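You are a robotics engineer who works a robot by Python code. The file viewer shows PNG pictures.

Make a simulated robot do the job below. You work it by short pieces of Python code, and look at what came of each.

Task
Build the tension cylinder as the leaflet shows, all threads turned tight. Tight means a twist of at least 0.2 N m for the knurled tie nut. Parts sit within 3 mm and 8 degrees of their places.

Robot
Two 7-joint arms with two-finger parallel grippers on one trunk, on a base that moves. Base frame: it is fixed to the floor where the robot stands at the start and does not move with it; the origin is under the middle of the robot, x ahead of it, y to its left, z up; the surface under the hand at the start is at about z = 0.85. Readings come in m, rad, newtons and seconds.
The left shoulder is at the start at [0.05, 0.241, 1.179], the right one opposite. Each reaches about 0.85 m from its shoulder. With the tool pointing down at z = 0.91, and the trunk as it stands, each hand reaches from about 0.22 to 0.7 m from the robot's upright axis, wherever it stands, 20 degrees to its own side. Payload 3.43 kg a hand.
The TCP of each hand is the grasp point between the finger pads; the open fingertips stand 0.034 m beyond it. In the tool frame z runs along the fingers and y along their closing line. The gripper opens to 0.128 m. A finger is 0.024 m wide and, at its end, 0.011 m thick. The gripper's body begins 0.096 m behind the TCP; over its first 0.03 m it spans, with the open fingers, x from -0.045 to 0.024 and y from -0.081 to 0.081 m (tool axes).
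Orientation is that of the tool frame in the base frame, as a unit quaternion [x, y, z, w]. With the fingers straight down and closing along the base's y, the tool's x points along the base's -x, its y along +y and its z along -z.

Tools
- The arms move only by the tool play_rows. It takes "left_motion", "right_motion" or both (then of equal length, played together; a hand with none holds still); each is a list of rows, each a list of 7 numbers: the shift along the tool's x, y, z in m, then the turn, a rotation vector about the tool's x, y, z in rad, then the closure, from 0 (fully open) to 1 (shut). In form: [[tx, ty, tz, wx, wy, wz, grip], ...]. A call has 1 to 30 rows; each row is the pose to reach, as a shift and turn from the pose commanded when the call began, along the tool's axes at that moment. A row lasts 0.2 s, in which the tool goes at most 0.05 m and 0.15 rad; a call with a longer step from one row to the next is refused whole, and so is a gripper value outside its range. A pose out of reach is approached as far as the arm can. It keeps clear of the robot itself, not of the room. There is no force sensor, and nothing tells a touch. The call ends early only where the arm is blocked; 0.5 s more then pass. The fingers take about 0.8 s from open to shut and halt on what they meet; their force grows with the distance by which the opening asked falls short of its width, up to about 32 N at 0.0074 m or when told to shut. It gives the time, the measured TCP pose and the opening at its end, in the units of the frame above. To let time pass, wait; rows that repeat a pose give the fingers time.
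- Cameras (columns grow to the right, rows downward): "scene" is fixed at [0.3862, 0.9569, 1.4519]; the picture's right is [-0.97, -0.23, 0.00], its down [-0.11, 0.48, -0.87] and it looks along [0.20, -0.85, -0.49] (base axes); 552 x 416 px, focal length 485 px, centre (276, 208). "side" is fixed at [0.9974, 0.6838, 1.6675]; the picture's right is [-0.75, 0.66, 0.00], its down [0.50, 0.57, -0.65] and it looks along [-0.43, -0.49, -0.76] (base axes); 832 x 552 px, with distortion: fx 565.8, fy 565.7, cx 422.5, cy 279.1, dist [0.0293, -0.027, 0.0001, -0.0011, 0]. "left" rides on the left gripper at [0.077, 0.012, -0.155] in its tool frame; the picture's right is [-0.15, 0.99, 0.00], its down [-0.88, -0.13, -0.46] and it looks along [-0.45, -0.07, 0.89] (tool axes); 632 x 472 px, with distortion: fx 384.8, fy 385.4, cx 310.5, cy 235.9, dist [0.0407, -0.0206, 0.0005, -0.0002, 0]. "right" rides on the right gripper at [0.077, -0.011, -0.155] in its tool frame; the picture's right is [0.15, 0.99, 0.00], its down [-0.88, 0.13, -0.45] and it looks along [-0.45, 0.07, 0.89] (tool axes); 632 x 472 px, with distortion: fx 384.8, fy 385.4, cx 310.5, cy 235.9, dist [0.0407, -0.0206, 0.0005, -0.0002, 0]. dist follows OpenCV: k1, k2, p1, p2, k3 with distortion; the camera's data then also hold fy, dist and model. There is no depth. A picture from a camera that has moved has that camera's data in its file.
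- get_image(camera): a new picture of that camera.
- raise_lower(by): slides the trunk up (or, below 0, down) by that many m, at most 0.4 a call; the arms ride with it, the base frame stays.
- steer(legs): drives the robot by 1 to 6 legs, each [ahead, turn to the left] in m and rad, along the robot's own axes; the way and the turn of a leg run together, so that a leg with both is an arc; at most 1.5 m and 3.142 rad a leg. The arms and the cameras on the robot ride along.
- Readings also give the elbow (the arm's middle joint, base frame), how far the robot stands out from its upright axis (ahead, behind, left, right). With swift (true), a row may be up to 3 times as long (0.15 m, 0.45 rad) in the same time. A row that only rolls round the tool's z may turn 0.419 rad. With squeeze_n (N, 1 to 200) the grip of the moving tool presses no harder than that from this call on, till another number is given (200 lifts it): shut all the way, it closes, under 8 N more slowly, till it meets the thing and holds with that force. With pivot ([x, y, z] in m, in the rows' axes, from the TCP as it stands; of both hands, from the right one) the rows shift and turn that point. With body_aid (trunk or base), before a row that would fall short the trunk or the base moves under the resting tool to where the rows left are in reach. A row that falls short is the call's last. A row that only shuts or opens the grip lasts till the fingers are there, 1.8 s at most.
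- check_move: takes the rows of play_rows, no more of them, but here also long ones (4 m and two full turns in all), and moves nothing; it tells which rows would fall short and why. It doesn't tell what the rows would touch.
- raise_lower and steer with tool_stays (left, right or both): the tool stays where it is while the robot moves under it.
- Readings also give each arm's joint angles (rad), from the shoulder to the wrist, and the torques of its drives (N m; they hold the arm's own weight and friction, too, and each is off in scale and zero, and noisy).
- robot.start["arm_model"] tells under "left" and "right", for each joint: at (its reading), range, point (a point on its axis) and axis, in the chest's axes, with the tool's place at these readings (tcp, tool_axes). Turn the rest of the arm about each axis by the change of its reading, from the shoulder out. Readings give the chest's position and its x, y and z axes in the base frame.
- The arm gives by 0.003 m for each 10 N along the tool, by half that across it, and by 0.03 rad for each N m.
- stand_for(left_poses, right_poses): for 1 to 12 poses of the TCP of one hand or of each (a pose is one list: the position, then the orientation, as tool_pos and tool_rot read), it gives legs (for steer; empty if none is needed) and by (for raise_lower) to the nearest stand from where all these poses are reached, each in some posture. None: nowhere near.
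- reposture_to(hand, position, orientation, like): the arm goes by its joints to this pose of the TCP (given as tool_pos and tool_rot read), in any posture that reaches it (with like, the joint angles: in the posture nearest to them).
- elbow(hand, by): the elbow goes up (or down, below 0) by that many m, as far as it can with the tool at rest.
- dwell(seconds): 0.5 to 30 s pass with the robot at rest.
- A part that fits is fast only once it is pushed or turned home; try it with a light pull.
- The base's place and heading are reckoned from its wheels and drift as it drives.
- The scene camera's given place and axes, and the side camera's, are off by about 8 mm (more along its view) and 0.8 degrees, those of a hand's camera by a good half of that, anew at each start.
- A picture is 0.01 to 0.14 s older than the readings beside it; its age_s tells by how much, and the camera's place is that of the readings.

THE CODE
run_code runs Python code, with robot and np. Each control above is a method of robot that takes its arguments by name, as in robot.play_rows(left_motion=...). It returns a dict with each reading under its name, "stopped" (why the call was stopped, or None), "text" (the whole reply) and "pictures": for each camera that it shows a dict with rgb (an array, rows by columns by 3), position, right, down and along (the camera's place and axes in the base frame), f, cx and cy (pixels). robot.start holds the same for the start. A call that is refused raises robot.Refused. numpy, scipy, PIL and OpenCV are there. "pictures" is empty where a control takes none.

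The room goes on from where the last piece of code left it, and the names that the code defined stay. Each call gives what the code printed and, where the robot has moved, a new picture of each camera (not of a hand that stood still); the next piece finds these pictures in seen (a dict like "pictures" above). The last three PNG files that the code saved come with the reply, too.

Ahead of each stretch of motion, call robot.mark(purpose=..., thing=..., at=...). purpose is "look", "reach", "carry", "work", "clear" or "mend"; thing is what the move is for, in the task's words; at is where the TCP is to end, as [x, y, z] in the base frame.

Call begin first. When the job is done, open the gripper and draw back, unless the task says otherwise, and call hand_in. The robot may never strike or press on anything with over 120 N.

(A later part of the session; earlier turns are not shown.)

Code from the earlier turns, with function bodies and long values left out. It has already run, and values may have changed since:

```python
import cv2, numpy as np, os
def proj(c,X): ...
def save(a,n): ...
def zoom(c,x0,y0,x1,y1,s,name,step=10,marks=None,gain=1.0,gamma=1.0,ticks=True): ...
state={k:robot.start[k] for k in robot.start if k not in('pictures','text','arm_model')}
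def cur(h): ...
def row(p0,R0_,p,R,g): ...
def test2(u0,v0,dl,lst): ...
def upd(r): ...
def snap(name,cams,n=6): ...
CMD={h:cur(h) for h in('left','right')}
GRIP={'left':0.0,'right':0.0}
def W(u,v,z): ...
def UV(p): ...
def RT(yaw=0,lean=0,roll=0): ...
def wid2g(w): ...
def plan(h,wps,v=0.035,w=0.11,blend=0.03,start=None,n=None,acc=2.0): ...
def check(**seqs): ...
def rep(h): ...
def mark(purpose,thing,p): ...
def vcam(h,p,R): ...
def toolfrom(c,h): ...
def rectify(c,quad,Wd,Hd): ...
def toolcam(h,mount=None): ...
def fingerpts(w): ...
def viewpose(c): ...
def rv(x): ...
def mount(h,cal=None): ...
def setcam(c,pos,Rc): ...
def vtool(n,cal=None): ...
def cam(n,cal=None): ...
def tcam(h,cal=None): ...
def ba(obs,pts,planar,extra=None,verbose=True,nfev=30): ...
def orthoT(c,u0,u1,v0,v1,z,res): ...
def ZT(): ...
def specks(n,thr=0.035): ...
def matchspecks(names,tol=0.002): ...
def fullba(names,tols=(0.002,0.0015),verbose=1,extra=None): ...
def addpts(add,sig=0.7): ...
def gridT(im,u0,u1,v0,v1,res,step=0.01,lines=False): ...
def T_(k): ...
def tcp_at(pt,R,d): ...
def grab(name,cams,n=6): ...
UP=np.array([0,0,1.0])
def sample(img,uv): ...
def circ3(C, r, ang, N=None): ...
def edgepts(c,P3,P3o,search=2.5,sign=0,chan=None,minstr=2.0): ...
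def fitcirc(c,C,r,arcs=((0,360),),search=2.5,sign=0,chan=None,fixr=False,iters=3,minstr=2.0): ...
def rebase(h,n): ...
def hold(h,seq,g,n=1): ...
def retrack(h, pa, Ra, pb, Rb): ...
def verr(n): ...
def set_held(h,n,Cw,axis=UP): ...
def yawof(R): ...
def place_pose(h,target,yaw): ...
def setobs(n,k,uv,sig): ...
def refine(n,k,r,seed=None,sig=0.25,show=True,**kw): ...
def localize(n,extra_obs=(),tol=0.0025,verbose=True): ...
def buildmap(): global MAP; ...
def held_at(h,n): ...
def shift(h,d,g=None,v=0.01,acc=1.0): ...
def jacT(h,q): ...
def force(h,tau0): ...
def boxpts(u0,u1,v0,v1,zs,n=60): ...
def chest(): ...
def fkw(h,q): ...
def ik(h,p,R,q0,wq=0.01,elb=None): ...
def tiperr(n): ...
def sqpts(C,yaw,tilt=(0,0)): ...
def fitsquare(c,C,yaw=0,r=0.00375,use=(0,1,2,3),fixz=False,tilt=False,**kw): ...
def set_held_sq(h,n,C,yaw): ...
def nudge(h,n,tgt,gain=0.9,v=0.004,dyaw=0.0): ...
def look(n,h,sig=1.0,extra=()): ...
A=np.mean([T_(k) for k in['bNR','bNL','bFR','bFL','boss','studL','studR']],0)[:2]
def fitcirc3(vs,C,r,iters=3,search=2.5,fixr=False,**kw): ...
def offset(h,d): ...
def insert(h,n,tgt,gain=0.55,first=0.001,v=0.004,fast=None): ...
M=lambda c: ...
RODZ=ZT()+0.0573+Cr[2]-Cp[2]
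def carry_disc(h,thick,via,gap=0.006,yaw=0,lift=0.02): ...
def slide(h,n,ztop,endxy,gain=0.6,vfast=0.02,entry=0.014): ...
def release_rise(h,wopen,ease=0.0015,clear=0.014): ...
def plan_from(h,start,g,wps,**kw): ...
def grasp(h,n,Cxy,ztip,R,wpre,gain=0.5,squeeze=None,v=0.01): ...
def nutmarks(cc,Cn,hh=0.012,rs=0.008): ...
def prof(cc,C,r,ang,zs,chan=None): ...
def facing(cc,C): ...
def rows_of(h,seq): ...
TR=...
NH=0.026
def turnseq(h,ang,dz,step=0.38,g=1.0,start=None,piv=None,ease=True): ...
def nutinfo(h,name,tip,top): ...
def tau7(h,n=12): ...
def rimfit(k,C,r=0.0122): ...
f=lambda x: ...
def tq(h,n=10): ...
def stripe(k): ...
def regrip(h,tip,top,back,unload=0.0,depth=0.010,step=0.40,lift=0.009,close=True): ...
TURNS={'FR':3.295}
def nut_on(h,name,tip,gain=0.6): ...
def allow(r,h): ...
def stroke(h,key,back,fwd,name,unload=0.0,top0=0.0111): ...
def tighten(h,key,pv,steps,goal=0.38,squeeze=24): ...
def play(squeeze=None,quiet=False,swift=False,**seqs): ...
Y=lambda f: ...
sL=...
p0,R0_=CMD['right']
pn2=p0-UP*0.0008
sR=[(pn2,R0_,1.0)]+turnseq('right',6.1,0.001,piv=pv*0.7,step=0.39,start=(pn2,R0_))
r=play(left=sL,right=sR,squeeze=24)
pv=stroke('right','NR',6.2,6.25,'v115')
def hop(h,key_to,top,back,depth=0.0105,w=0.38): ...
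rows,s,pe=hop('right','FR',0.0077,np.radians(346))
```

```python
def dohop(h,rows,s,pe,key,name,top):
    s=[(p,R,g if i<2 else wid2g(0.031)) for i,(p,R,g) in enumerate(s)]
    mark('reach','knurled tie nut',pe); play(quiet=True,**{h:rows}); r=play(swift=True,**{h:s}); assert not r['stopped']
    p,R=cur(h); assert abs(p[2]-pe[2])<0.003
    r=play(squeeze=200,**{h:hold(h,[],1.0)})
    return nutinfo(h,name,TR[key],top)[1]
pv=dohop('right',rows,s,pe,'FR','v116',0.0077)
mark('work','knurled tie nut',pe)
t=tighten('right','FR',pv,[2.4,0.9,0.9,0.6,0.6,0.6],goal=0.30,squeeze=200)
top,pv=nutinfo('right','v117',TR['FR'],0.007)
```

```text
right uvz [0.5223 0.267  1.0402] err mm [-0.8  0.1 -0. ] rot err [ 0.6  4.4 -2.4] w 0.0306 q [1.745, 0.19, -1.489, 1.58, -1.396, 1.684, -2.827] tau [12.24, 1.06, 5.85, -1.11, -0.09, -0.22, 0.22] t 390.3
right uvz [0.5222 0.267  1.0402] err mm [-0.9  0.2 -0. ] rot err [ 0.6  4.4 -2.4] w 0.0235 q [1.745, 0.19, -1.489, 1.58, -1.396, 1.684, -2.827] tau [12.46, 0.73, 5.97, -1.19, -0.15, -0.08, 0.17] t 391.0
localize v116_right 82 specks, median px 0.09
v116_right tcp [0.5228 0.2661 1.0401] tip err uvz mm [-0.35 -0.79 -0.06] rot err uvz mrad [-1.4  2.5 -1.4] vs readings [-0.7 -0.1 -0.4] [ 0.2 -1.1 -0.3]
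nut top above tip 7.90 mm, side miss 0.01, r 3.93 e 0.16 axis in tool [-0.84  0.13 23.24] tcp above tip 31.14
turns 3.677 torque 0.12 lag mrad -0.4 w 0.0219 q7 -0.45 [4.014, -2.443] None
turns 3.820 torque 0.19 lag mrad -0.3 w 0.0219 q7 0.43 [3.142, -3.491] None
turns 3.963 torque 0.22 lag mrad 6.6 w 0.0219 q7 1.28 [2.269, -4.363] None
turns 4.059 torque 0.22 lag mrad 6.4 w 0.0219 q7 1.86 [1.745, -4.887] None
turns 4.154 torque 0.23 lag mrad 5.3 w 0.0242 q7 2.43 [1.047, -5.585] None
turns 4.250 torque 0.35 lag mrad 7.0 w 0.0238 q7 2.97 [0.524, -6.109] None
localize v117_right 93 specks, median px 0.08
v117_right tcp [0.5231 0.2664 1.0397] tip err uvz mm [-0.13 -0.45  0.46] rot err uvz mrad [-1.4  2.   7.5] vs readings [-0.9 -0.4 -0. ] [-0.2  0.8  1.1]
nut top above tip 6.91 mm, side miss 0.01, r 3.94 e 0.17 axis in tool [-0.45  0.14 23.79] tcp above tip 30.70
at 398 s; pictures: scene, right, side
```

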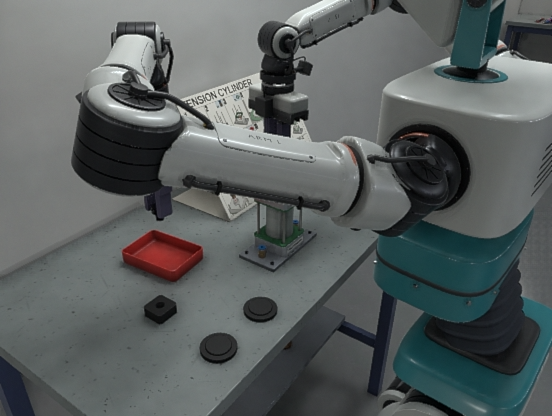

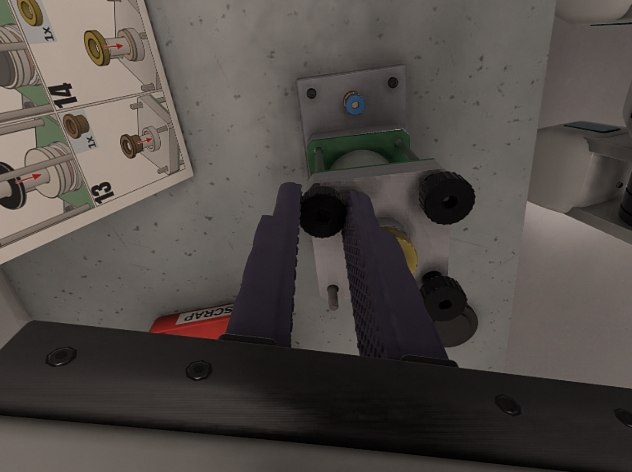

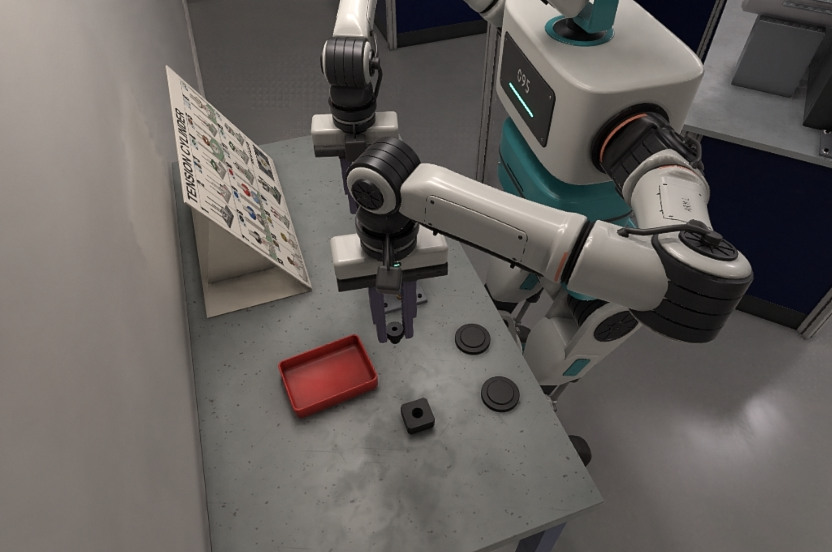

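```python
TURNS['FR']=4.13; TURNS['NL']=4.48
def leave(h,pw,back,w=0.38,first=None):
    p0,R0_=CMD[h]; g1=wid2g(0.0295); y0=yawof(R0_); b=np.degrees(back); Y=lambda f:RT(y0+b*f)
    d=pw-p0; d[2]=0; d/=np.linalg.norm(d)
    s=plan_from(h,(p0,R0_),g1,[(p0+UP*0.014,R0_,g1,0.014),(p0+UP*0.03+d*0.012,Y(0.04),g1,0.02),(np.r_[(p0+0.6*(pw-p0))[:2],pw[2]],Y(0.35),g1,0.03),(pw,Y(1),wid2g(0.031),0.03)],w=w)
    return [(p0,R0_,g1)],s
print(yawof(CMD['right'][1]))
pwR=W(0.455,0.075,1.075); rows,sR=leave('right',pwR,np.radians(335))
tgt=TR['FL']+UP*(NH+0.004); pp,Rp=place_pose('left',tgt,262); p1,R1=CMD['left']
sL=plan('left',[(pp+UP*0.016+W(0.008,0.06,0),Rp,1.0,0.03),(pp+UP*0.014,Rp,1.0,0.02),(pp,Rp,1.0,0.007)])
sL=[(p1,R1,1.0)]*9+sL
n=max(len(sL),len(sR)); sL+=[sL[-1]]*(n-len(sL)); sR+=[sR[-1]]*(n-len(sR))
for i in range(n): print(i,UV(sL[i][0]).round(3),UV(sR[i][0]).round(3),round(yawof(sR[i][1])))
print(check(left=sL,right=sR))
```

```text
74.12667781800918
0 [0.56 0.56 1.07] [0.523 0.267 1.043] 74
1 [0.56 0.56 1.07] [0.522 0.264 1.053] 77
2 [0.56 0.56 1.07] [0.519 0.255 1.064] 88
3 [0.56 0.56 1.07] [0.513 0.237 1.07 ] 106
4 [0.56 0.56 1.07] [0.505 0.217 1.071] -234
5 [0.56 0.56 1.07] [0.498 0.196 1.073] -213
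6 [0.56 0.56 1.07] [0.491 0.175 1.074] -192
7 [0.56 0.56 1.07] [0.484 0.156 1.075] -180
8 [0.56 0.56 1.07] [0.479 0.142 1.075] -187
9 [0.559 0.553 1.07 ] [0.475 0.131 1.075] -208
10 [0.555 0.532 1.072] [0.471 0.119 1.075] -229
11 [0.55  0.503 1.073] [0.467 0.108 1.075] 111
12 [0.545 0.474 1.075] [0.463 0.097 1.075] 90
13 [0.54  0.445 1.076] [0.459 0.086 1.075] 69
14 [0.535 0.416 1.078] [0.456 0.078 1.075] 54
15 [0.531 0.391 1.079] [0.455 0.075 1.075] 49
16 [0.528 0.369 1.078] [0.455 0.075 1.075] 49
17 [0.526 0.35  1.078] [0.455 0.075 1.075] 49
18 [0.524 0.336 1.075] [0.455 0.075 1.075] 49
19 [0.523 0.332 1.07 ] [0.455 0.075 1.075] 49
20 [0.523 0.332 1.065] [0.455 0.075 1.075] 49
21 [0.523 0.332 1.063] [0.455 0.075 1.075] 49
every row is in reach
at 398 s; pictures: scene, side
```

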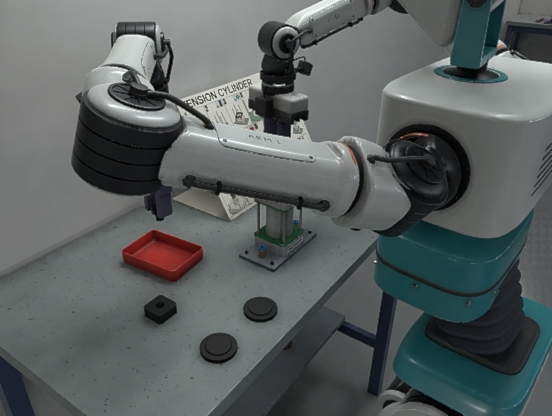

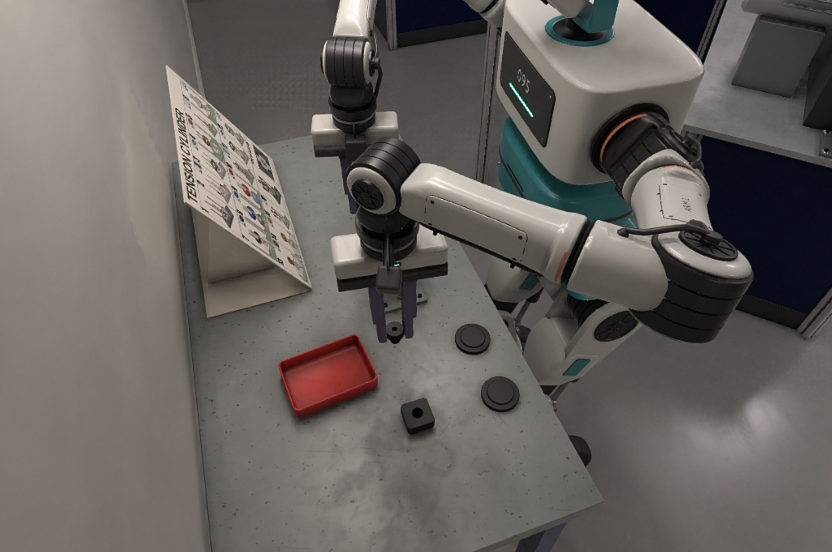

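```python
def leave(h,pw,back,w=0.38):
    p0,R0_=CMD[h]; g1=wid2g(0.0295); y0=yawof(R0_); b=np.degrees(back); Y=lambda f:RT(y0+b*f)
    d=pw-p0; d[2]=0; d/=np.linalg.norm(d); M=lambda f:np.r_[(p0+f*(pw-p0))[:2],pw[2]]
    s=plan_from(h,(p0,R0_),g1,[(p0+UP*0.014,R0_,g1,0.014),(p0+UP*0.03+d*0.012,Y(0.04),g1,0.02),(M(0.55),Y(0.35),g1,0.03),(M(0.82),Y(0.68),g1,0.03),(pw,Y(1),wid2g(0.031),0.03)],w=w)
    return [(p0,R0_,g1)],s
rows,sR=leave('right',pwR,np.radians(335))
n=max(len(sL),len(sR)); sL+=[sL[-1]]*(n-len(sL)); sR+=[sR[-1]]*(n-len(sR))
print([round(yawof(x[1])) for x in sR]); t=check(left=sL,right=sR); print(t); assert t=='every row is in reach'
mark('clear','knurled tie nut',pwR); play(right=rows,quiet=True)
mark('carry','knurled tie nut',pp-UP*0.02); r=play(left=sL,right=sR,swift=True)
tauL=np.array(state['left_joint torques'])
c=look('v118','left'); Cw=held_at('left','v118_left'); print('held-tip',UV(Cw-TR['FL'])*1000)
o=fitcirc(c,Cw,0.0037,sign=1,minstr=1.0,search=3); print(UV(o[0]-TR['FL'])*1000,o[1:3],allow(r,'left'))
```

```text
[74, 77, 89, 108, -230, -209, -187, -166, -144, -123, -101, -80, -58, -37, -15, 6, 28, 44, 49, 49, 49, 49]
every row is in reach
left uvz [0.5225 0.3308 1.0642] err mm [-0.7 -1.1  1.1] rot err [ 4.8 -2.3  1.2] w 0.0242 q [2.105, 0.426, -1.852, 1.766, -1.103, 1.447, 2.756] tau [12.34, 0.88, 6.42, -3.2, -0.08, 0.03, 0.05] t 403.7
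right uvz [0.4555 0.0754 1.0754] err mm [0.5 0.4 0.4] rot err [ 0.5 -1.9  0.7] w 0.0295 q [1.761, 0.833, -1.353, 2.063, -1.281, 1.82, -2.801] tau [10.24, -1.44, 4.91, -1.78, -0.01, -0.13, 0.24] t 403.7
localize v118_left 57 specks, median px 0.1
v118_left tcp [0.5236 0.3321 1.0643] tip err uvz mm [0.37 0.36 1.24] rot err uvz mrad [ 3.5 -0.2  1.2] vs readings [ 1.  0. -0.] [ 0.1  0.3 -1. ]
held-tip [ 0.36880241  0.33737964 31.24125141]
[ 0.38114577  0.34890411 31.24125141] (np.float64(0.003703182675171744), 0.06157388547977279) [5.76, -0.698]
at 404 s; pictures: scene, right, left, side
```

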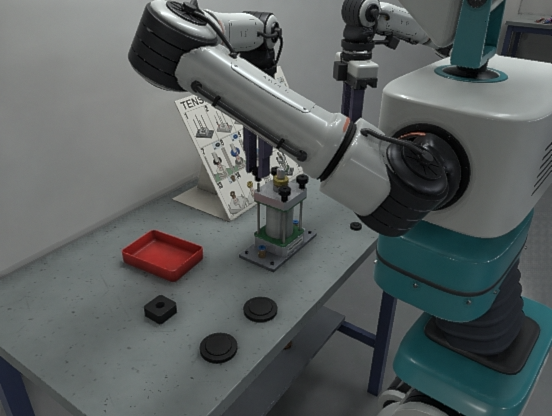

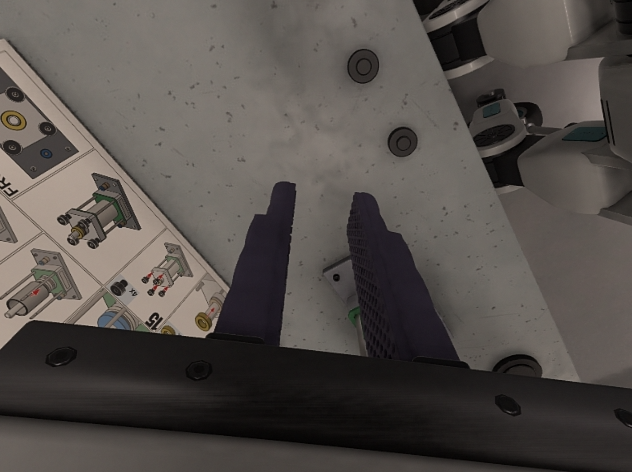

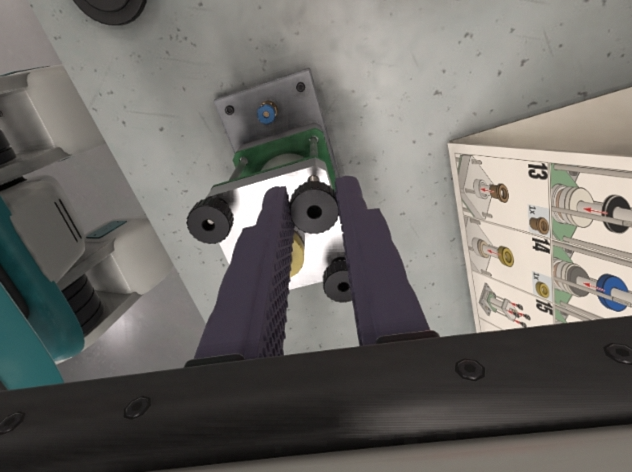

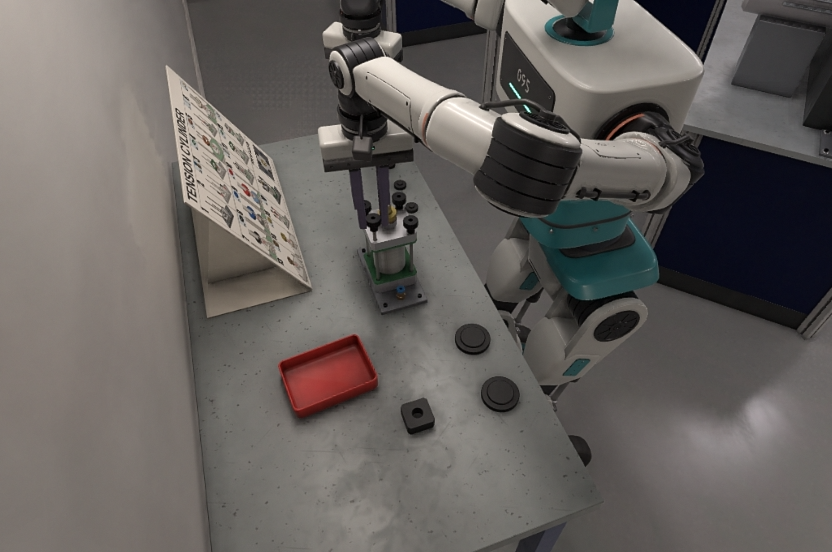

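```python
s=nut_on('left','v118_left',TR['FL'],gain=0.4)
mark('carry','knurled tie nut',s[-1][0]); r=play(left=s,squeeze=24)
top,pv=nutinfo('left','v119',TR['FL'],0.011); Cw=held_at('left','v119_left'); print('held-tip',UV(Cw-TR['FL'])*1000,force('left',tauL),allow(r,'left'))
assert abs(Cw[2]-TR['FL'][2]-0.0111)<0.001
s=turnseq('left',5.78,0.0006,piv=pv*0.7,step=0.39); t=check(left=s); print(t); assert t=='every row is in reach'
mark('work','knurled tie nut',s[-1][0]); r=play(left=s,squeeze=24); TURNS['FL']=5.78/6.283
top,pv=nutinfo('left','v120',TR['FL'],0.010); print(allow(r,'left'),UV(state['left_elbow']))
```

```text
left uvz [0.5246 0.3315 1.0451] err mm [ 1.5 -0.2  4.1] rot err [-1.7  0.9  4. ] w 0.0242 q [2.073, 0.428, -1.873, 1.791, -1.14, 1.407, 2.773] tau [10.01, -0.23, 4.23, -2.21, 0.04, 0.53, 0.06] t 405.7
localize v119_left 56 specks, median px 0.1
v119_left tcp [0.5235 0.3318 1.0441] tip err uvz mm [0.41 0.1  3.07] rot err uvz mrad [ 0.4 -0.9  1.9] vs readings [ 0.4 -0.2 -0.7] [ 1.3 -0.  -0.6]
nut top above tip 11.10 mm, side miss 0.29, r 3.71 e 0.11 axis in tool [-1.   -0.28 23.99] tcp above tip 35.09
held-tip [ 0.25519509 -0.03967415 11.02568036] [-0.9  0.5 -6.6] [5.76, -0.698]
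every row is in reach
left uvz [0.523  0.3312 1.0441] err mm [ 0.3 -0.6  3.7] rot err [-2.1  0.5  1.5] w 0.0242 q [1.691, 0.459, -1.421, 1.794, -1.415, 1.74, -2.906] tau [10.8, 0.56, 5.22, -0.61, 0.06, 0.53, -0.03] t 409.3
localize v120_left 63 specks, median px 0.1
v120_left tcp [0.523  0.3317 1.043 ] tip err uvz mm [ 0.22 -0.18  2.54] rot err uvz mrad [-3.7  1.   4.5] vs readings [ 0.9 -0.2 -0.2] [-0.1  0.2  3. ]
nut top above tip 10.79 mm, side miss 0.21, r 3.72 e 0.13 axis in tool [-0.75 -0.17 23.17] tcp above tip 33.96
[0.0, -6.283] [0.46663491 0.62140662 1.2251    ]
at 409 s; pictures: scene, left, side
```

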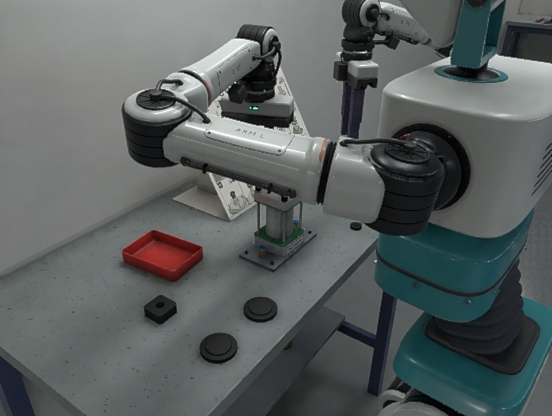

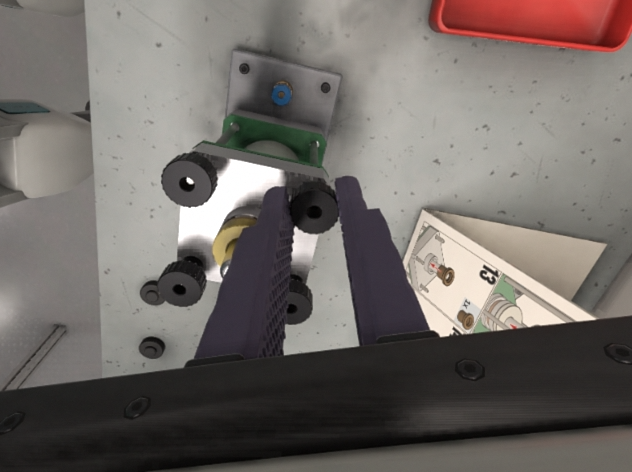

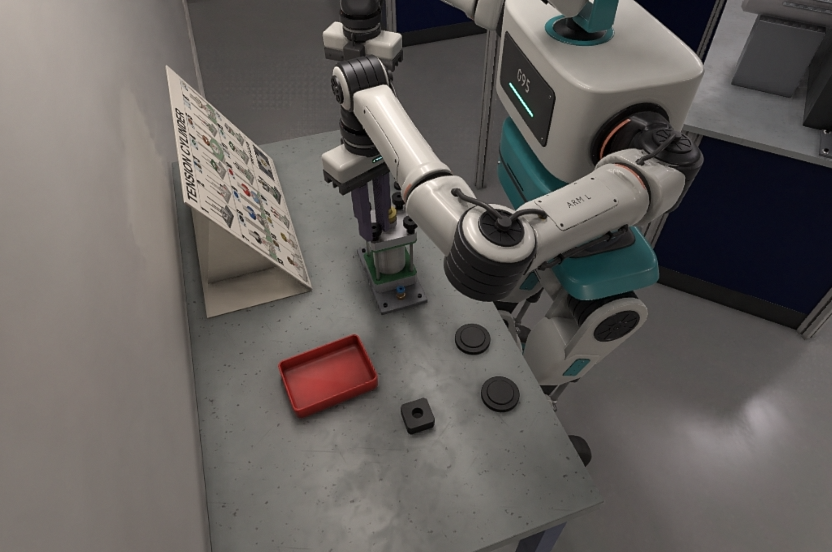

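```python
ims=[zoom(cam(k),280,172,350,242,8,None,gain=2.5,gamma=0.7) for k in ['v119_left','v120_left']]; save(np.hstack(ims),'a.png')
for k,tp in [('v119_left',0.011),('v120_left',0.0102)]:
    cc=cam(k); C=TR['FL']+UP*tp; a0=facing(cc,C)+180
    o=fitcirc(cc,C,0.0122,arcs=((a0-45,a0+45),),fixr=True,search=2.5,sign=1); print(k,UV(o[0]-C)*1000,o[2],proj(cc,o[0]))
    o=fitcirc(cc,C,0.0037,sign=1,minstr=1.0); print(k,UV(o[0]-C)*1000,o[2],proj(cc,o[0]))
```

```text
v119_left [ 0.09823497 -0.06382137  0.        ] 0.17477832907089225 [313.60470889 211.83358694]
v119_left [ 0.27041525 -0.12257474  0.        ] 0.10888254004073758 [313.96722591 211.84465833]
v120_left [ 0.16082781 -0.22864155  0.        ] 0.16524779980100485 [313.74794373 212.02565282]
v120_left [ 0.25914446 -0.21292676  0.        ] 0.13104827602264185 [313.94649177 212.03526503]
at 409 s; pictures: a.png
```

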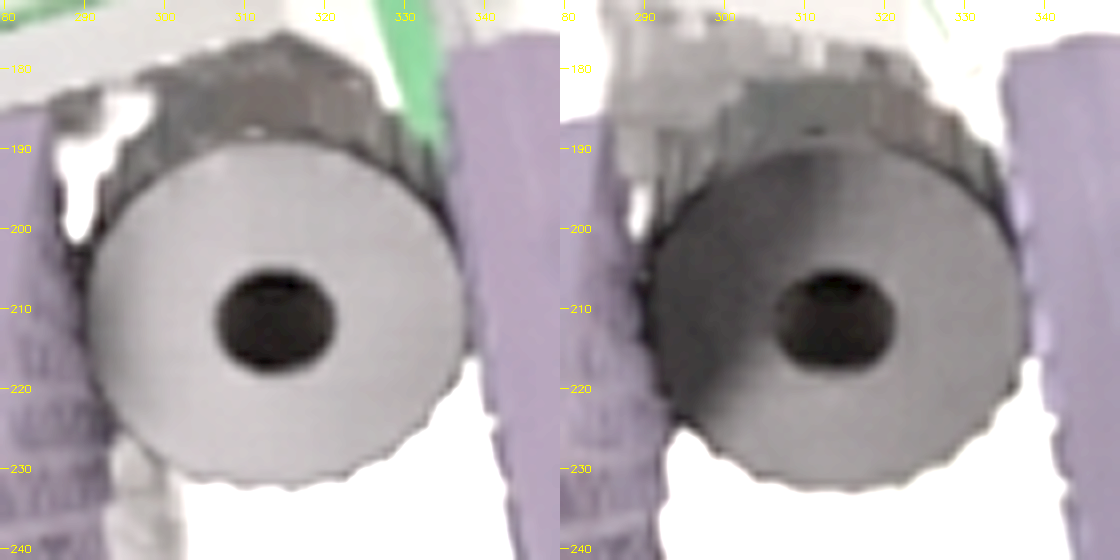

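```python
TR['FL']=TR['FL']+W(0.0001,0,0)
pv=stroke('left','FL',5.9,5.88,'v121',unload=0.0025)
pv=stroke('left','FL',5.9,5.88,'v122')
pv=stroke('left','FL',5.9,5.88,'v123')
```

```text
left uvz [0.5246 0.331  1.0425] err mm [ 1.4  0.2 -0.7] rot err [-2.2  3.3  4.4] w 0.0224 q [2.133, 0.408, -1.943, 1.789, -1.087, 1.354, 2.868] tau [12.2, 0.23, 6.04, -3.33, 0.04, 0.1, 0.06] t 414.8
localize v121a_left 59 specks, median px 0.1
v121a_left tcp [0.5234 0.3313 1.0439] tip err uvz mm [0.18 0.35 0.73] rot err uvz mrad [-1.7  1.5  4.3] vs readings [0.5 0.  0.6] [ 1.   0.1 -0.1]
nut top above tip 10.26 mm, side miss 0.19, r 3.72 e 0.07 axis in tool [-0.36 -0.19 24.64] tcp above tip 34.91
allow [5.934, -0.524]
left uvz [0.5245 0.3304 1.0418] err mm [ 1.4 -0.5 -0.4] rot err [-1.4  1.4 -7.2] w 0.0224 q [1.705, 0.457, -1.438, 1.792, -1.407, 1.728, -2.896] tau [12.31, 0.15, 6.61, -1.19, 0.2, 0.69, -0.01] t 418.6
localize v121b_left 67 specks, median px 0.1
v121b_left tcp [0.5232 0.3311 1.043 ] tip err uvz mm [0.03 0.12 0.73] rot err uvz mrad [-2.5  1.7 -4.5] vs readings [0.4 0.6 0.2] [0.6 0.7 1.1]
nut top above tip 9.79 mm, side miss 0.10, r 3.70 e 0.09 axis in tool [-1.700e-01 -2.000e-02  2.419e+01] tcp above tip 33.97
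turns 1.856 allow [0.0, -6.283]
left uvz [0.5247 0.3305 1.0418] err mm [ 1.5 -0.3 -0.5] rot err [3.8 5.  3.3] w 0.0238 q [2.149, 0.398, -1.969, 1.78, -1.065, 1.34, 2.871] tau [12.19, 0.39, 6.14, -4.62, -0.6, -0.19, 0.0] t 424.3
localize v122a_left 58 specks, median px 0.09
v122a_left tcp [0.5236 0.3313 1.0429] tip err uvz mm [0.21 0.5  0.69] rot err uvz mrad [2.2 7.2 3.3] vs readings [0.5 0.1 0.3] [-0.3  0.8 -0.3]
nut top above tip 9.43 mm, side miss 0.24, r 3.76 e 0.12 axis in tool [-0.49 -0.25 24.51] tcp above tip 33.94
allow [5.934, -0.524]
left uvz [0.5226 0.3308 1.0421] err mm [-0.4 -0.1  0.8] rot err [-2.8 -0.  -1.8] w 0.0239 q [1.712, 0.459, -1.449, 1.796, -1.405, 1.717, -2.869] tau [12.72, -0.44, 7.34, -1.73, 0.0, 0.19, -0.02] t 428.1
localize v122b_left 64 specks, median px 0.11
v122b_left tcp [0.5229 0.3314 1.0421] tip err uvz mm [-0.09  0.41  0.78] rot err uvz mrad [-2.2 -0.6  0.9] vs readings [ 1.3  0.2 -0.2] [0.1 0.6 1.3]
nut top above tip 8.32 mm, side miss 0.03, r 3.85 e 0.17 axis in tool [-5.100e-01  2.000e-02  2.476e+01] tcp above tip 33.08
turns 2.792 allow [0.0, -6.283]
left uvz [0.5236 0.3319 1.0425] err mm [0.4 1.1 1.2] rot err [ 1.1 -1.6 -2.3] w 0.0226 q [2.176, 0.389, -2.0, 1.789, -1.049, 1.314, 2.88] tau [12.26, 0.43, 6.47, -3.9, -0.28, -0.44, 0.04] t 433.5
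localize v123a_left 65 specks, median px 0.1
v123a_left tcp [0.5233 0.3318 1.0428] tip err uvz mm [0.15 1.   1.5 ] rot err uvz mrad [ 3.  -0.2 -3.3] vs readings [ 1.  -0.5  0.1] [ 0.4  0.4 -1.5]
nut top above tip 8.52 mm, side miss 0.20, r 3.77 e 0.10 axis in tool [-0.98 -0.16 25.29] tcp above tip 33.81
allow [5.934, -0.524]
left uvz [0.523  0.3317 1.0419] err mm [0.1 0.9 1.5] rot err [-2.9  2.8  0.8] w 0.0226 q [1.731, 0.459, -1.461, 1.787, -1.386, 1.714, -2.855] tau [12.01, 1.21, 6.13, -1.68, -0.57, 0.24, -0.02] t 437.3
localize v123b_left 68 specks, median px 0.1
v123b_left tcp [0.5228 0.3318 1.0418] tip err uvz mm [-0.19  0.96  1.44] rot err uvz mrad [-0.5  2.6  0.2] vs readings [ 0.9  0.1 -0.3] [1.8 0.5 0.4]
nut top above tip 7.29 mm, side miss 0.02, r 3.83 e 0.14 axis in tool [-1.040e+00 -1.000e-02  2.552e+01] tcp above tip 32.80
turns 3.728 allow [0.175, -6.283]
at 437 s; pictures: scene, left, side
```

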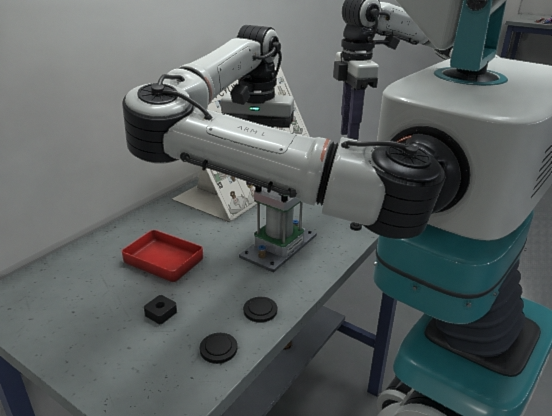

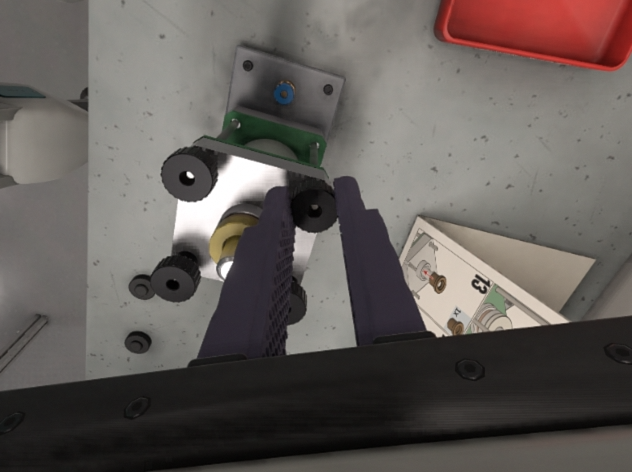

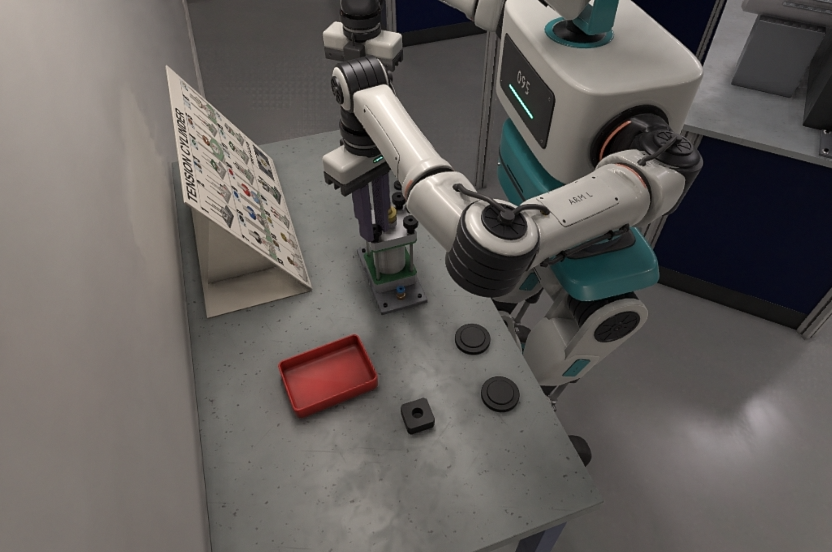

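```python
def regrip_full(h,key,back,name):
    top=0.0111-TURNS[key]*0.001
    s=regrip(h,TR[key],top,back,depth=0.011)
    mark('work','knurled tie nut',s[-1][0]); r=play(squeeze=200,**{h:s}); assert not r['stopped']
    print('allow',allow(r,h)); return nutinfo(h,name,TR[key],top)[1]
pv=regrip_full('left','FL',5.9,'v124')
t=tighten('left','FL',pv,[2.8,1.2,1.0,0.88],goal=0.33,squeeze=200)
top,pv=nutinfo('left','v125',TR['FL'],0.0065)
```

```text
left uvz [0.5235 0.3305 1.0392] err mm [ 0.3 -0.4 -0.2] rot err [-1.6 -1.2 -2.3] w 0.0239 q [2.201, 0.379, -2.035, 1.796, -1.03, 1.278, 2.892] tau [11.75, 0.71, 5.78, -3.59, 0.15, 0.2, -0.04] t 442.4
allow [5.934, -0.524]
localize v124_left 61 specks, median px 0.09
v124_left tcp [0.5233 0.3311 1.0392] tip err uvz mm [ 0.17  0.2  -0.2 ] rot err uvz mrad [-1.6 -2.2 -1. ] vs readings [0.6 0.1 0.1] [0.  0.5 0.5]
nut top above tip 7.46 mm, side miss 0.22, r 3.78 e 0.09 axis in tool [-0.21 -0.16 22.71] tcp above tip 30.17
turns 4.173 torque -0.02 lag mrad 0.0 w 0.0239 q7 0.20 [3.142, -3.316] None
turns 4.364 torque -0.02 lag mrad -2.9 w 0.0230 q7 -0.98 [1.92, -4.538] None
turns 4.523 torque 0.29 lag mrad 9.5 w 0.0220 q7 -1.95 [1.047, -5.585] None
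turns 4.663 torque 0.31 lag mrad 10.6 w 0.0228 q7 -2.83 [0.175, -6.283] None
localize v125_left 69 specks, median px 0.1
v125_left tcp [0.5231 0.3313 1.0396] tip err uvz mm [-0.19  0.54  1.21] rot err uvz mrad [ 3.2  5.7 11.1] vs readings [ 1.2  0.  -1. ] [ 1.1  0.2 -0. ]
nut top above tip 7.08 mm, side miss 0.52, r 3.42 e 0.13 axis in tool [-0.58 -0.05 23.56] tcp above tip 30.64
at 450 s; pictures: scene, side
```

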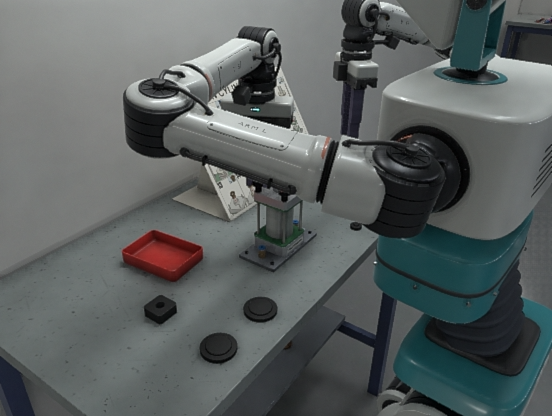

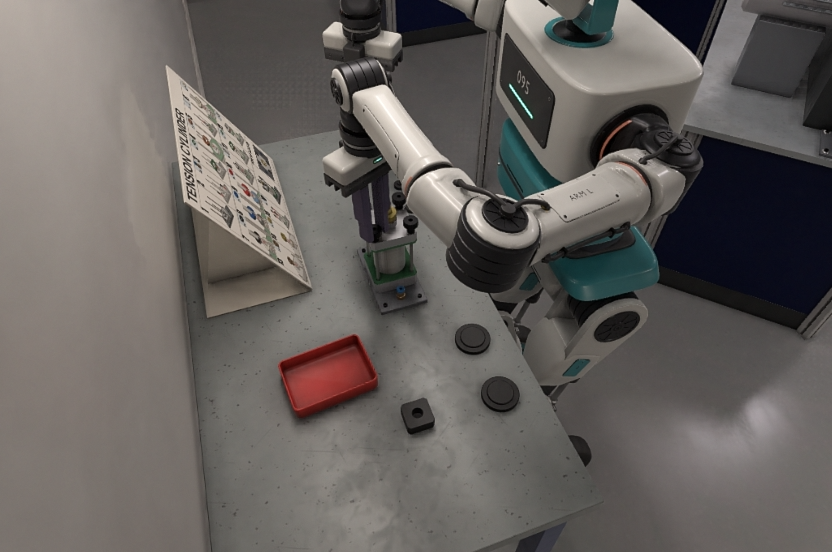

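```python
TURNS['FL']=4.35
y0=yawof(CMD['left'][1]); print(y0)
rows,s,pe=hop('left','NL',0.0067,np.radians(135-y0),depth=0.011,w=0.3)
print([(UV(x[0]).round(3).tolist(),round(yawof(x[1]))) for x in s]); t=check(left=s); print(t); assert t=='every row is in reach'
pv=dohop('left',rows,s,pe,'NL','v126',0.0067)
mark('work','knurled tie nut',pe)
t=tighten('left','NL',pv,[0.3,0.3,0.3],goal=0.6,squeeze=200)
top,pv=nutinfo('left','v127',TR['NL'],0.0066)
ims=[zoom(cam(k),280,172,350,242,8,None,gain=2.5,gamma=0.7) for k in ['v126_left','v127_left']]; save(np.hstack(ims),'a.png')
```

```text
-64.58593135346567
[([0.523, 0.331, 1.042], -65), ([0.523, 0.331, 1.051], -60), ([0.523, 0.333, 1.06], -46), ([0.522, 0.334, 1.068], -30), ([0.517, 0.336, 1.073], -13), ([0.508, 0.337, 1.076], 3), ([0.5, 0.338, 1.08], 19), ([0.491, 0.338, 1.082], 36), ([0.482, 0.337, 1.08], 52), ([0.473, 0.336, 1.076], 68), ([0.465, 0.335, 1.073], 85), ([0.46, 0.333, 1.068], 101), ([0.459, 0.332, 1.061], -243), ([0.459, 0.331, 1.054], -229), ([0.459, 0.331, 1.047], -225), ([0.459, 0.331, 1.041], -225), ([0.459, 0.331, 1.039], -225), ([0.459, 0.331, 1.039], -225)]
every row is in reach
left uvz [0.4595 0.3317 1.0394] err mm [0.5 0.9 0.7] rot err [ 3.3 -2.2  1.2] w 0.0309 q [2.101, 0.457, -1.822, 2.016, -1.141, 1.377, 0.754] tau [10.95, -0.05, 6.05, -3.23, -0.08, -0.01, -0.01] t 454.4
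left uvz [0.4593 0.3317 1.0394] err mm [0.3 0.8 0.7] rot err [ 3.3 -2.2  1.2] w 0.0235 q [2.101, 0.457, -1.822, 2.016, -1.141, 1.377, 0.754] tau [10.95, 0.55, 5.9, -3.09, -0.09, 0.11, 0.02] t 455.2
localize v126_left 58 specks, median px 0.12
v126_left tcp [0.4593 0.3305 1.039 ] tip err uvz mm [ 0.27 -0.39  0.3 ] rot err uvz mrad [ 1.2 -2.3  1.1] vs readings [-0.3 -0.5 -0.3] [-0.7 -1.   0.4]
nut top above tip 6.28 mm, side miss 0.34, r 3.78 e 0.24 axis in tool [-0.46 -0.1  23.72] tcp above tip 30.00
turns 4.528 torque 0.45 lag mrad 16.9 w 0.0223 q7 0.48 [3.491, -3.142] None
turns 4.575 torque 0.27 lag mrad 6.8 w 0.0237 q7 0.19 [3.316, -3.491] None
turns 4.623 torque 0.01 lag mrad -3.2 w 0.0228 q7 -0.11 [2.967, -3.84] None
localize v127_left 65 specks, median px 0.1
v127_left tcp [0.4591 0.3306 1.0389] tip err uvz mm [ 0.33 -0.1   0.34] rot err uvz mrad [ 5.1 -1.4 -1.5] vs readings [ 0.1 -0.5 -0.3] [ 0.9 -1.2  1.6]
nut top above tip 6.22 mm, side miss 0.15, r 3.97 e 0.25 axis in tool [-0.15  0.1  23.67] tcp above tip 29.89
at 457 s; pictures: scene, left, side, a.png
```

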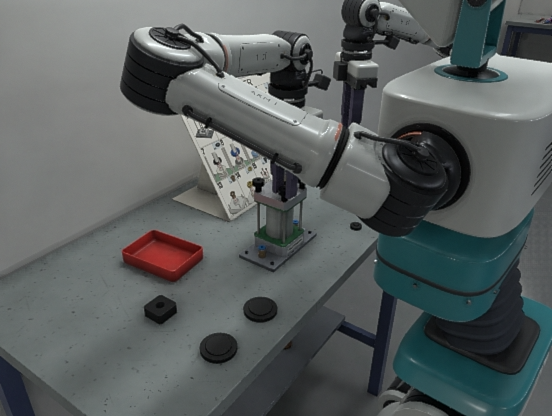

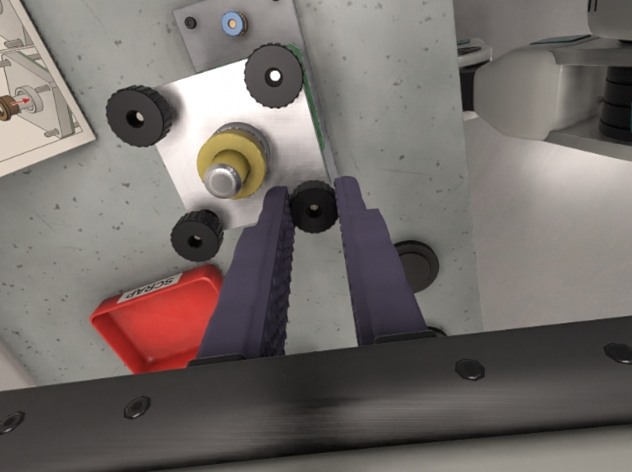

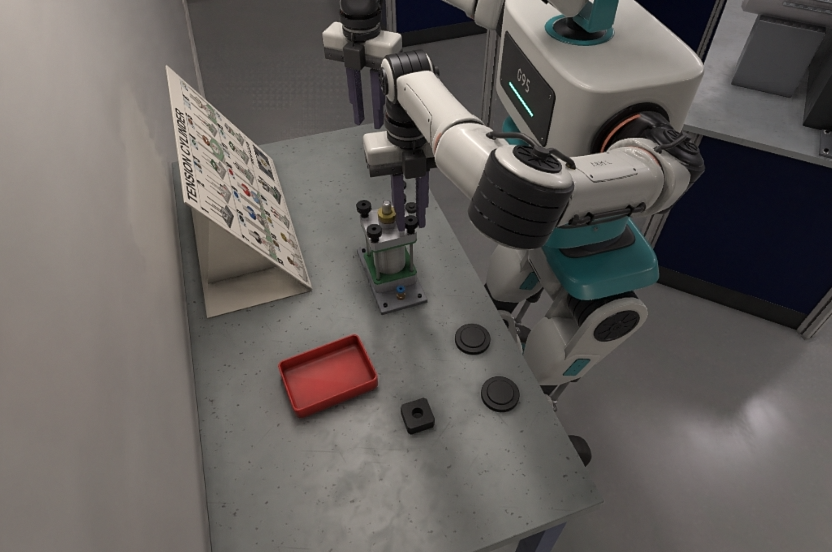

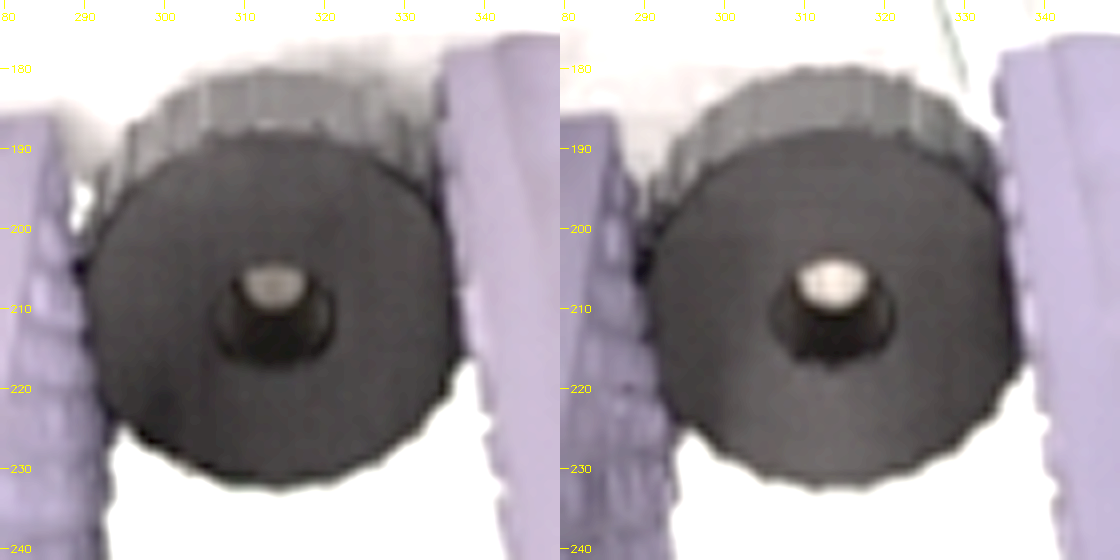

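```python
p0,R0_=CMD['left']; g1=wid2g(0.0295); rows=[(p0,R0_,g1)]
pwL=W(0.47,0.56,1.09)
sL=plan_from('left',(p0,R0_),g1,[(p0+UP*0.014,R0_,g1,0.014),(p0+W(-0.003,0.012,0.032),R0_,g1,0.02),(W(0.46,0.42,1.085),R0_,wid2g(0.05),0.035),(pwL,RT(yawof(R0_)-20),0.0,0.035)])
p1,R1=CMD['right']; g3=wid2g(0.031); RN=RT(60); pe=TR['NR']+UP*(0.0072-0.011+0.034)
sR=plan('right',[(pe+W(0,-0.05,0.04),RN,g3,0.03),(pe+UP*0.026,RN,g3,0.02),(pe+UP*0.012,RN,g3,0.012),(pe,RN,g3,0.007)])
sR=[(p1,R1,GRIP['right'])]*4+sR+[sR[-1]]
n=max(len(sL),len(sR)); sL+=[sL[-1]]*(n-len(sL)); sR+=[sR[-1]]*(n-len(sR))
for i in range(n): print(i,UV(sL[i][0]).round(3),UV(sR[i][0]).round(3))
t=check(left=sL,right=sR); print(t); assert t=='every row is in reach'
mark('clear','knurled tie nut',pwL); play(left=rows,quiet=True)
mark('reach','knurled tie nut',pe); r=play(left=sL,right=sR); assert not r['stopped']
p,R=cur('right'); assert abs(p[2]-pe[2])<0.003
r=play(squeeze=200,right=hold('right',[],1.0)); top,pv=nutinfo('right','v128',TR['NR'],0.0072)
mark('work','knurled tie nut',pe)
t=tighten('right','NR',pv,[1.8,0.6,0.6,0.3,0.3,0.3],goal=0.38,squeeze=200)
top,pv=nutinfo('right','v129',TR['NR'],0.0066)
```

```text
0 [0.459 0.331 1.042] [0.455 0.075 1.075]
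1 [0.458 0.333 1.052] [0.455 0.075 1.075]
2 [0.457 0.343 1.065] [0.455 0.075 1.075]
3 [0.457 0.367 1.075] [0.455 0.075 1.075]
4 [0.459 0.398 1.081] [0.455 0.082 1.075]
5 [0.461 0.431 1.085] [0.456 0.102 1.076]
6 [0.463 0.464 1.087] [0.457 0.129 1.077]
7 [0.465 0.496 1.088] [0.457 0.158 1.077]
8 [0.468 0.529 1.089] [0.458 0.186 1.078]
9 [0.469 0.552 1.09 ] [0.459 0.212 1.078]
10 [0.47 0.56 1.09] [0.459 0.233 1.075]
11 [0.47 0.56 1.09] [0.459 0.251 1.07 ]
12 [0.47 0.56 1.09] [0.459 0.263 1.062]
13 [0.47 0.56 1.09] [0.459 0.267 1.054]
14 [0.47 0.56 1.09] [0.459 0.267 1.045]
15 [0.47 0.56 1.09] [0.459 0.267 1.041]
16 [0.47 0.56 1.09] [0.459 0.267 1.039]
17 [0.47 0.56 1.09] [0.459 0.267 1.039]
every row is in reach
left uvz [0.4725 0.5618 1.0896] err mm [ 2.5  1.8 -0.4] rot err [-1.9 -0.7  4.7] w 0.1282 q [2.063, 1.215, -1.632, 2.129, -1.208, 1.812, -0.991] tau [7.79, -3.61, 5.97, -2.37, 0.02, 0.06, 0.02] t 461.9
right uvz [0.4609 0.2673 1.0388] err mm [ 1.9  0.4 -0.4] rot err [-3.1 -3.2 -1.1] w 0.0295 q [1.733, 0.232, -1.454, 1.831, -1.381, 1.676, -2.653] tau [11.24, -0.18, 5.74, -1.49, -0.1, -0.19, 0.13] t 461.9
right uvz [0.4585 0.2665 1.0384] err mm [-0.6 -0.4 -0.8] rot err [-1.2 -2.5 -1.1] w 0.0235 q [1.733, 0.234, -1.454, 1.834, -1.381, 1.676, -2.651] tau [11.62, 0.67, 6.01, -1.68, -0.24, -0.02, 0.21] t 462.7
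localize v128_right 84 specks, median px 0.1
v128_right tcp [0.4588 0.2665 1.0389] tip err uvz mm [-0.12 -0.31 -0.31] rot err uvz mrad [ 0.7 -3.8 -0.3] vs readings [-0.4  1.   0.2] [ 0.4 -0.7  0.1]
nut top above tip 6.85 mm, side miss 0.06, r 4.01 e 0.14 axis in tool [-0.35  0.03 23.05] tcp above tip 29.89
turns 4.226 torque 0.30 lag mrad 7.4 w 0.0235 q7 -0.89 [4.712, -2.094] None
turns 4.321 torque 0.32 lag mrad 8.3 w 0.0235 q7 -0.31 [4.189, -2.793] None
turns 4.417 torque 0.20 lag mrad 3.7 w 0.0225 q7 0.28 [3.665, -3.316] None
turns 4.464 torque 0.36 lag mrad 8.6 w 0.0225 q7 0.56 [3.316, -3.665] None
turns 4.512 torque 0.48 lag mrad 7.1 w 0.0224 q7 0.85 [2.967, -3.84] None
localize v129_right 82 specks, median px 0.11
v129_right tcp [0.4595 0.267  1.0387] tip err uvz mm [ 0.13 -0.17  0.11] rot err uvz mrad [0.2 1.2 7.5] vs readings [-0.4  0.4  0.5] [1.1 0.6 0.8]
nut top above tip 6.56 mm, side miss 0.22, r 3.94 e 0.09 axis in tool [-0.4  -0.09 23.17] tcp above tip 29.73
at 468 s; pictures: scene, right, left, side
```

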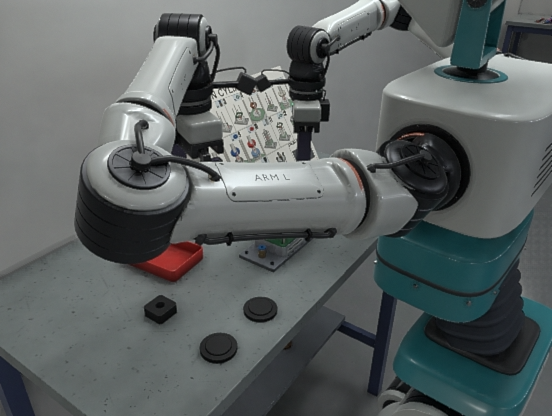

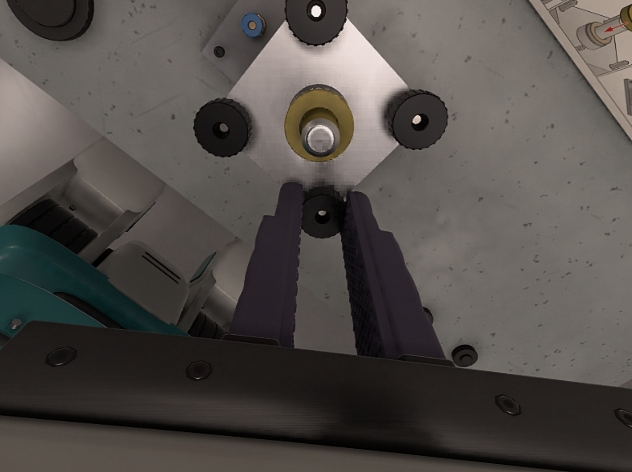

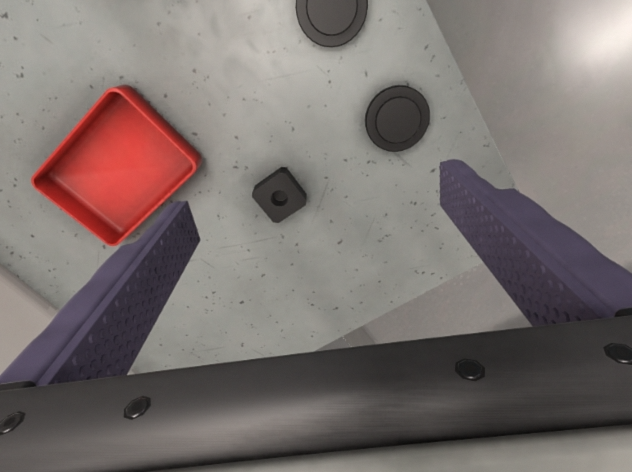

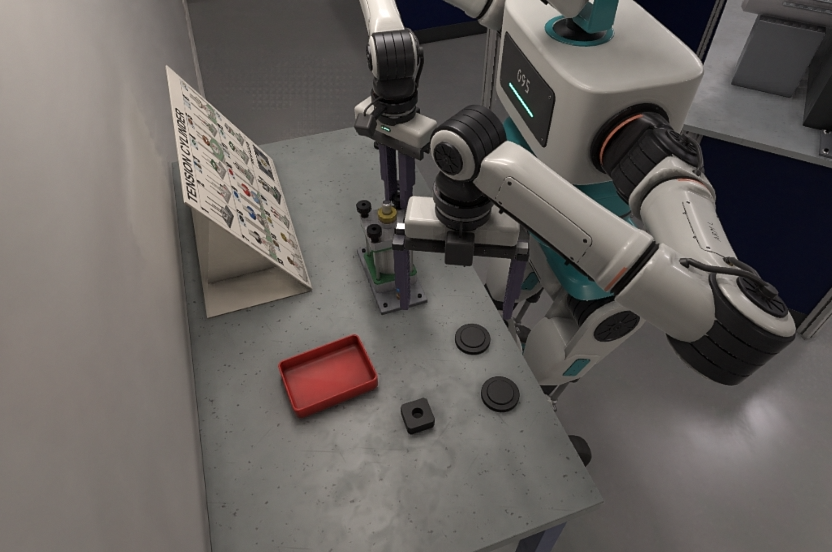

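```python
y0=yawof(CMD['right'][1]); print(y0)
rows,s,pe=hop('right','FR',0.007,np.radians(-60-y0),depth=0.011,w=0.14)
print([(UV(x[0]).round(3).tolist(),round(yawof(x[1]))) for x in s]); t=check(right=s); print(t); assert t=='every row is in reach'
pv=dohop('right',rows,s,pe,'FR','v130',0.007)
mark('work','knurled tie nut',pe)
t=tighten('right','FR',pv,[0.3,0.3,0.3],goal=0.42,squeeze=200)
top,pv=nutinfo('right','v131',TR['FR'],0.0069)
```

```text
-146.26480624709635
[([0.459, 0.267, 1.042], -146), ([0.459, 0.267, 1.051], -144), ([0.459, 0.266, 1.058], -137), ([0.459, 0.265, 1.064], -130), ([0.461, 0.263, 1.07], -122), ([0.47, 0.262, 1.075], -114), ([0.485, 0.26, 1.08], -107), ([0.499, 0.26, 1.08], -99), ([0.513, 0.262, 1.075], -91), ([0.522, 0.264, 1.07], -84), ([0.523, 0.265, 1.064], -76), ([0.523, 0.266, 1.059], -69), ([0.523, 0.267, 1.053], -62), ([0.523, 0.267, 1.047], -60), ([0.523, 0.267, 1.041], -60), ([0.523, 0.267, 1.039], -60), ([0.523, 0.267, 1.039], -60)]
every row is in reach
right uvz [0.5232 0.2658 1.0394] err mm [ 0.1 -1.1  0.4] rot err [-2.8 -0.2  2.8] w 0.0313 q [1.841, 0.194, -1.613, 1.588, -1.307, 1.578, -0.791] tau [12.28, 1.51, 6.1, -1.64, -0.08, -0.25, 0.26] t 473.2
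right uvz [0.5228 0.2673 1.0388] err mm [-0.2  0.4 -0.2] rot err [-1.1 -4.3  2.8] w 0.0234 q [1.841, 0.195, -1.613, 1.588, -1.309, 1.576, -0.791] tau [12.2, 0.63, 5.78, -1.19, 0.37, 0.27, 0.22] t 474.0
localize v130_right 88 specks, median px 0.14
v130_right tcp [0.5231 0.2666 1.0386] tip err uvz mm [ 0.14 -0.26 -0.4 ] rot err uvz mrad [ 1.2 -2.9  1.4] vs readings [-0.1 -0.6 -0.5] [ 0.5  0.4 -0.2]
nut top above tip 7.02 mm, side miss 0.06, r 3.96 e 0.23 axis in tool [ 0.3   0.03 22.58] tcp above tip 29.60
turns 4.178 torque 0.11 lag mrad 2.7 w 0.0234 q7 -0.50 [4.189, -2.443] None
turns 4.225 torque 0.53 lag mrad 12.4 w 0.0225 q7 -0.21 [3.84, -2.793] None
localize v131_right 66 specks, median px 0.11
v131_right tcp [0.5231 0.2664 1.0385] tip err uvz mm [ 0.24 -0.49 -0.37] rot err uvz mrad [-1.4 -3.8 16.4] vs readings [ 0.3 -1.2  0.1] [0.2 0.3 3.2]
nut top above tip 7.48 mm, side miss 0.23, r 3.95 e 0.18 axis in tool [ 0.48 -0.13 22.05] tcp above tip 29.54
at 475 s; pictures: scene, right, side
```

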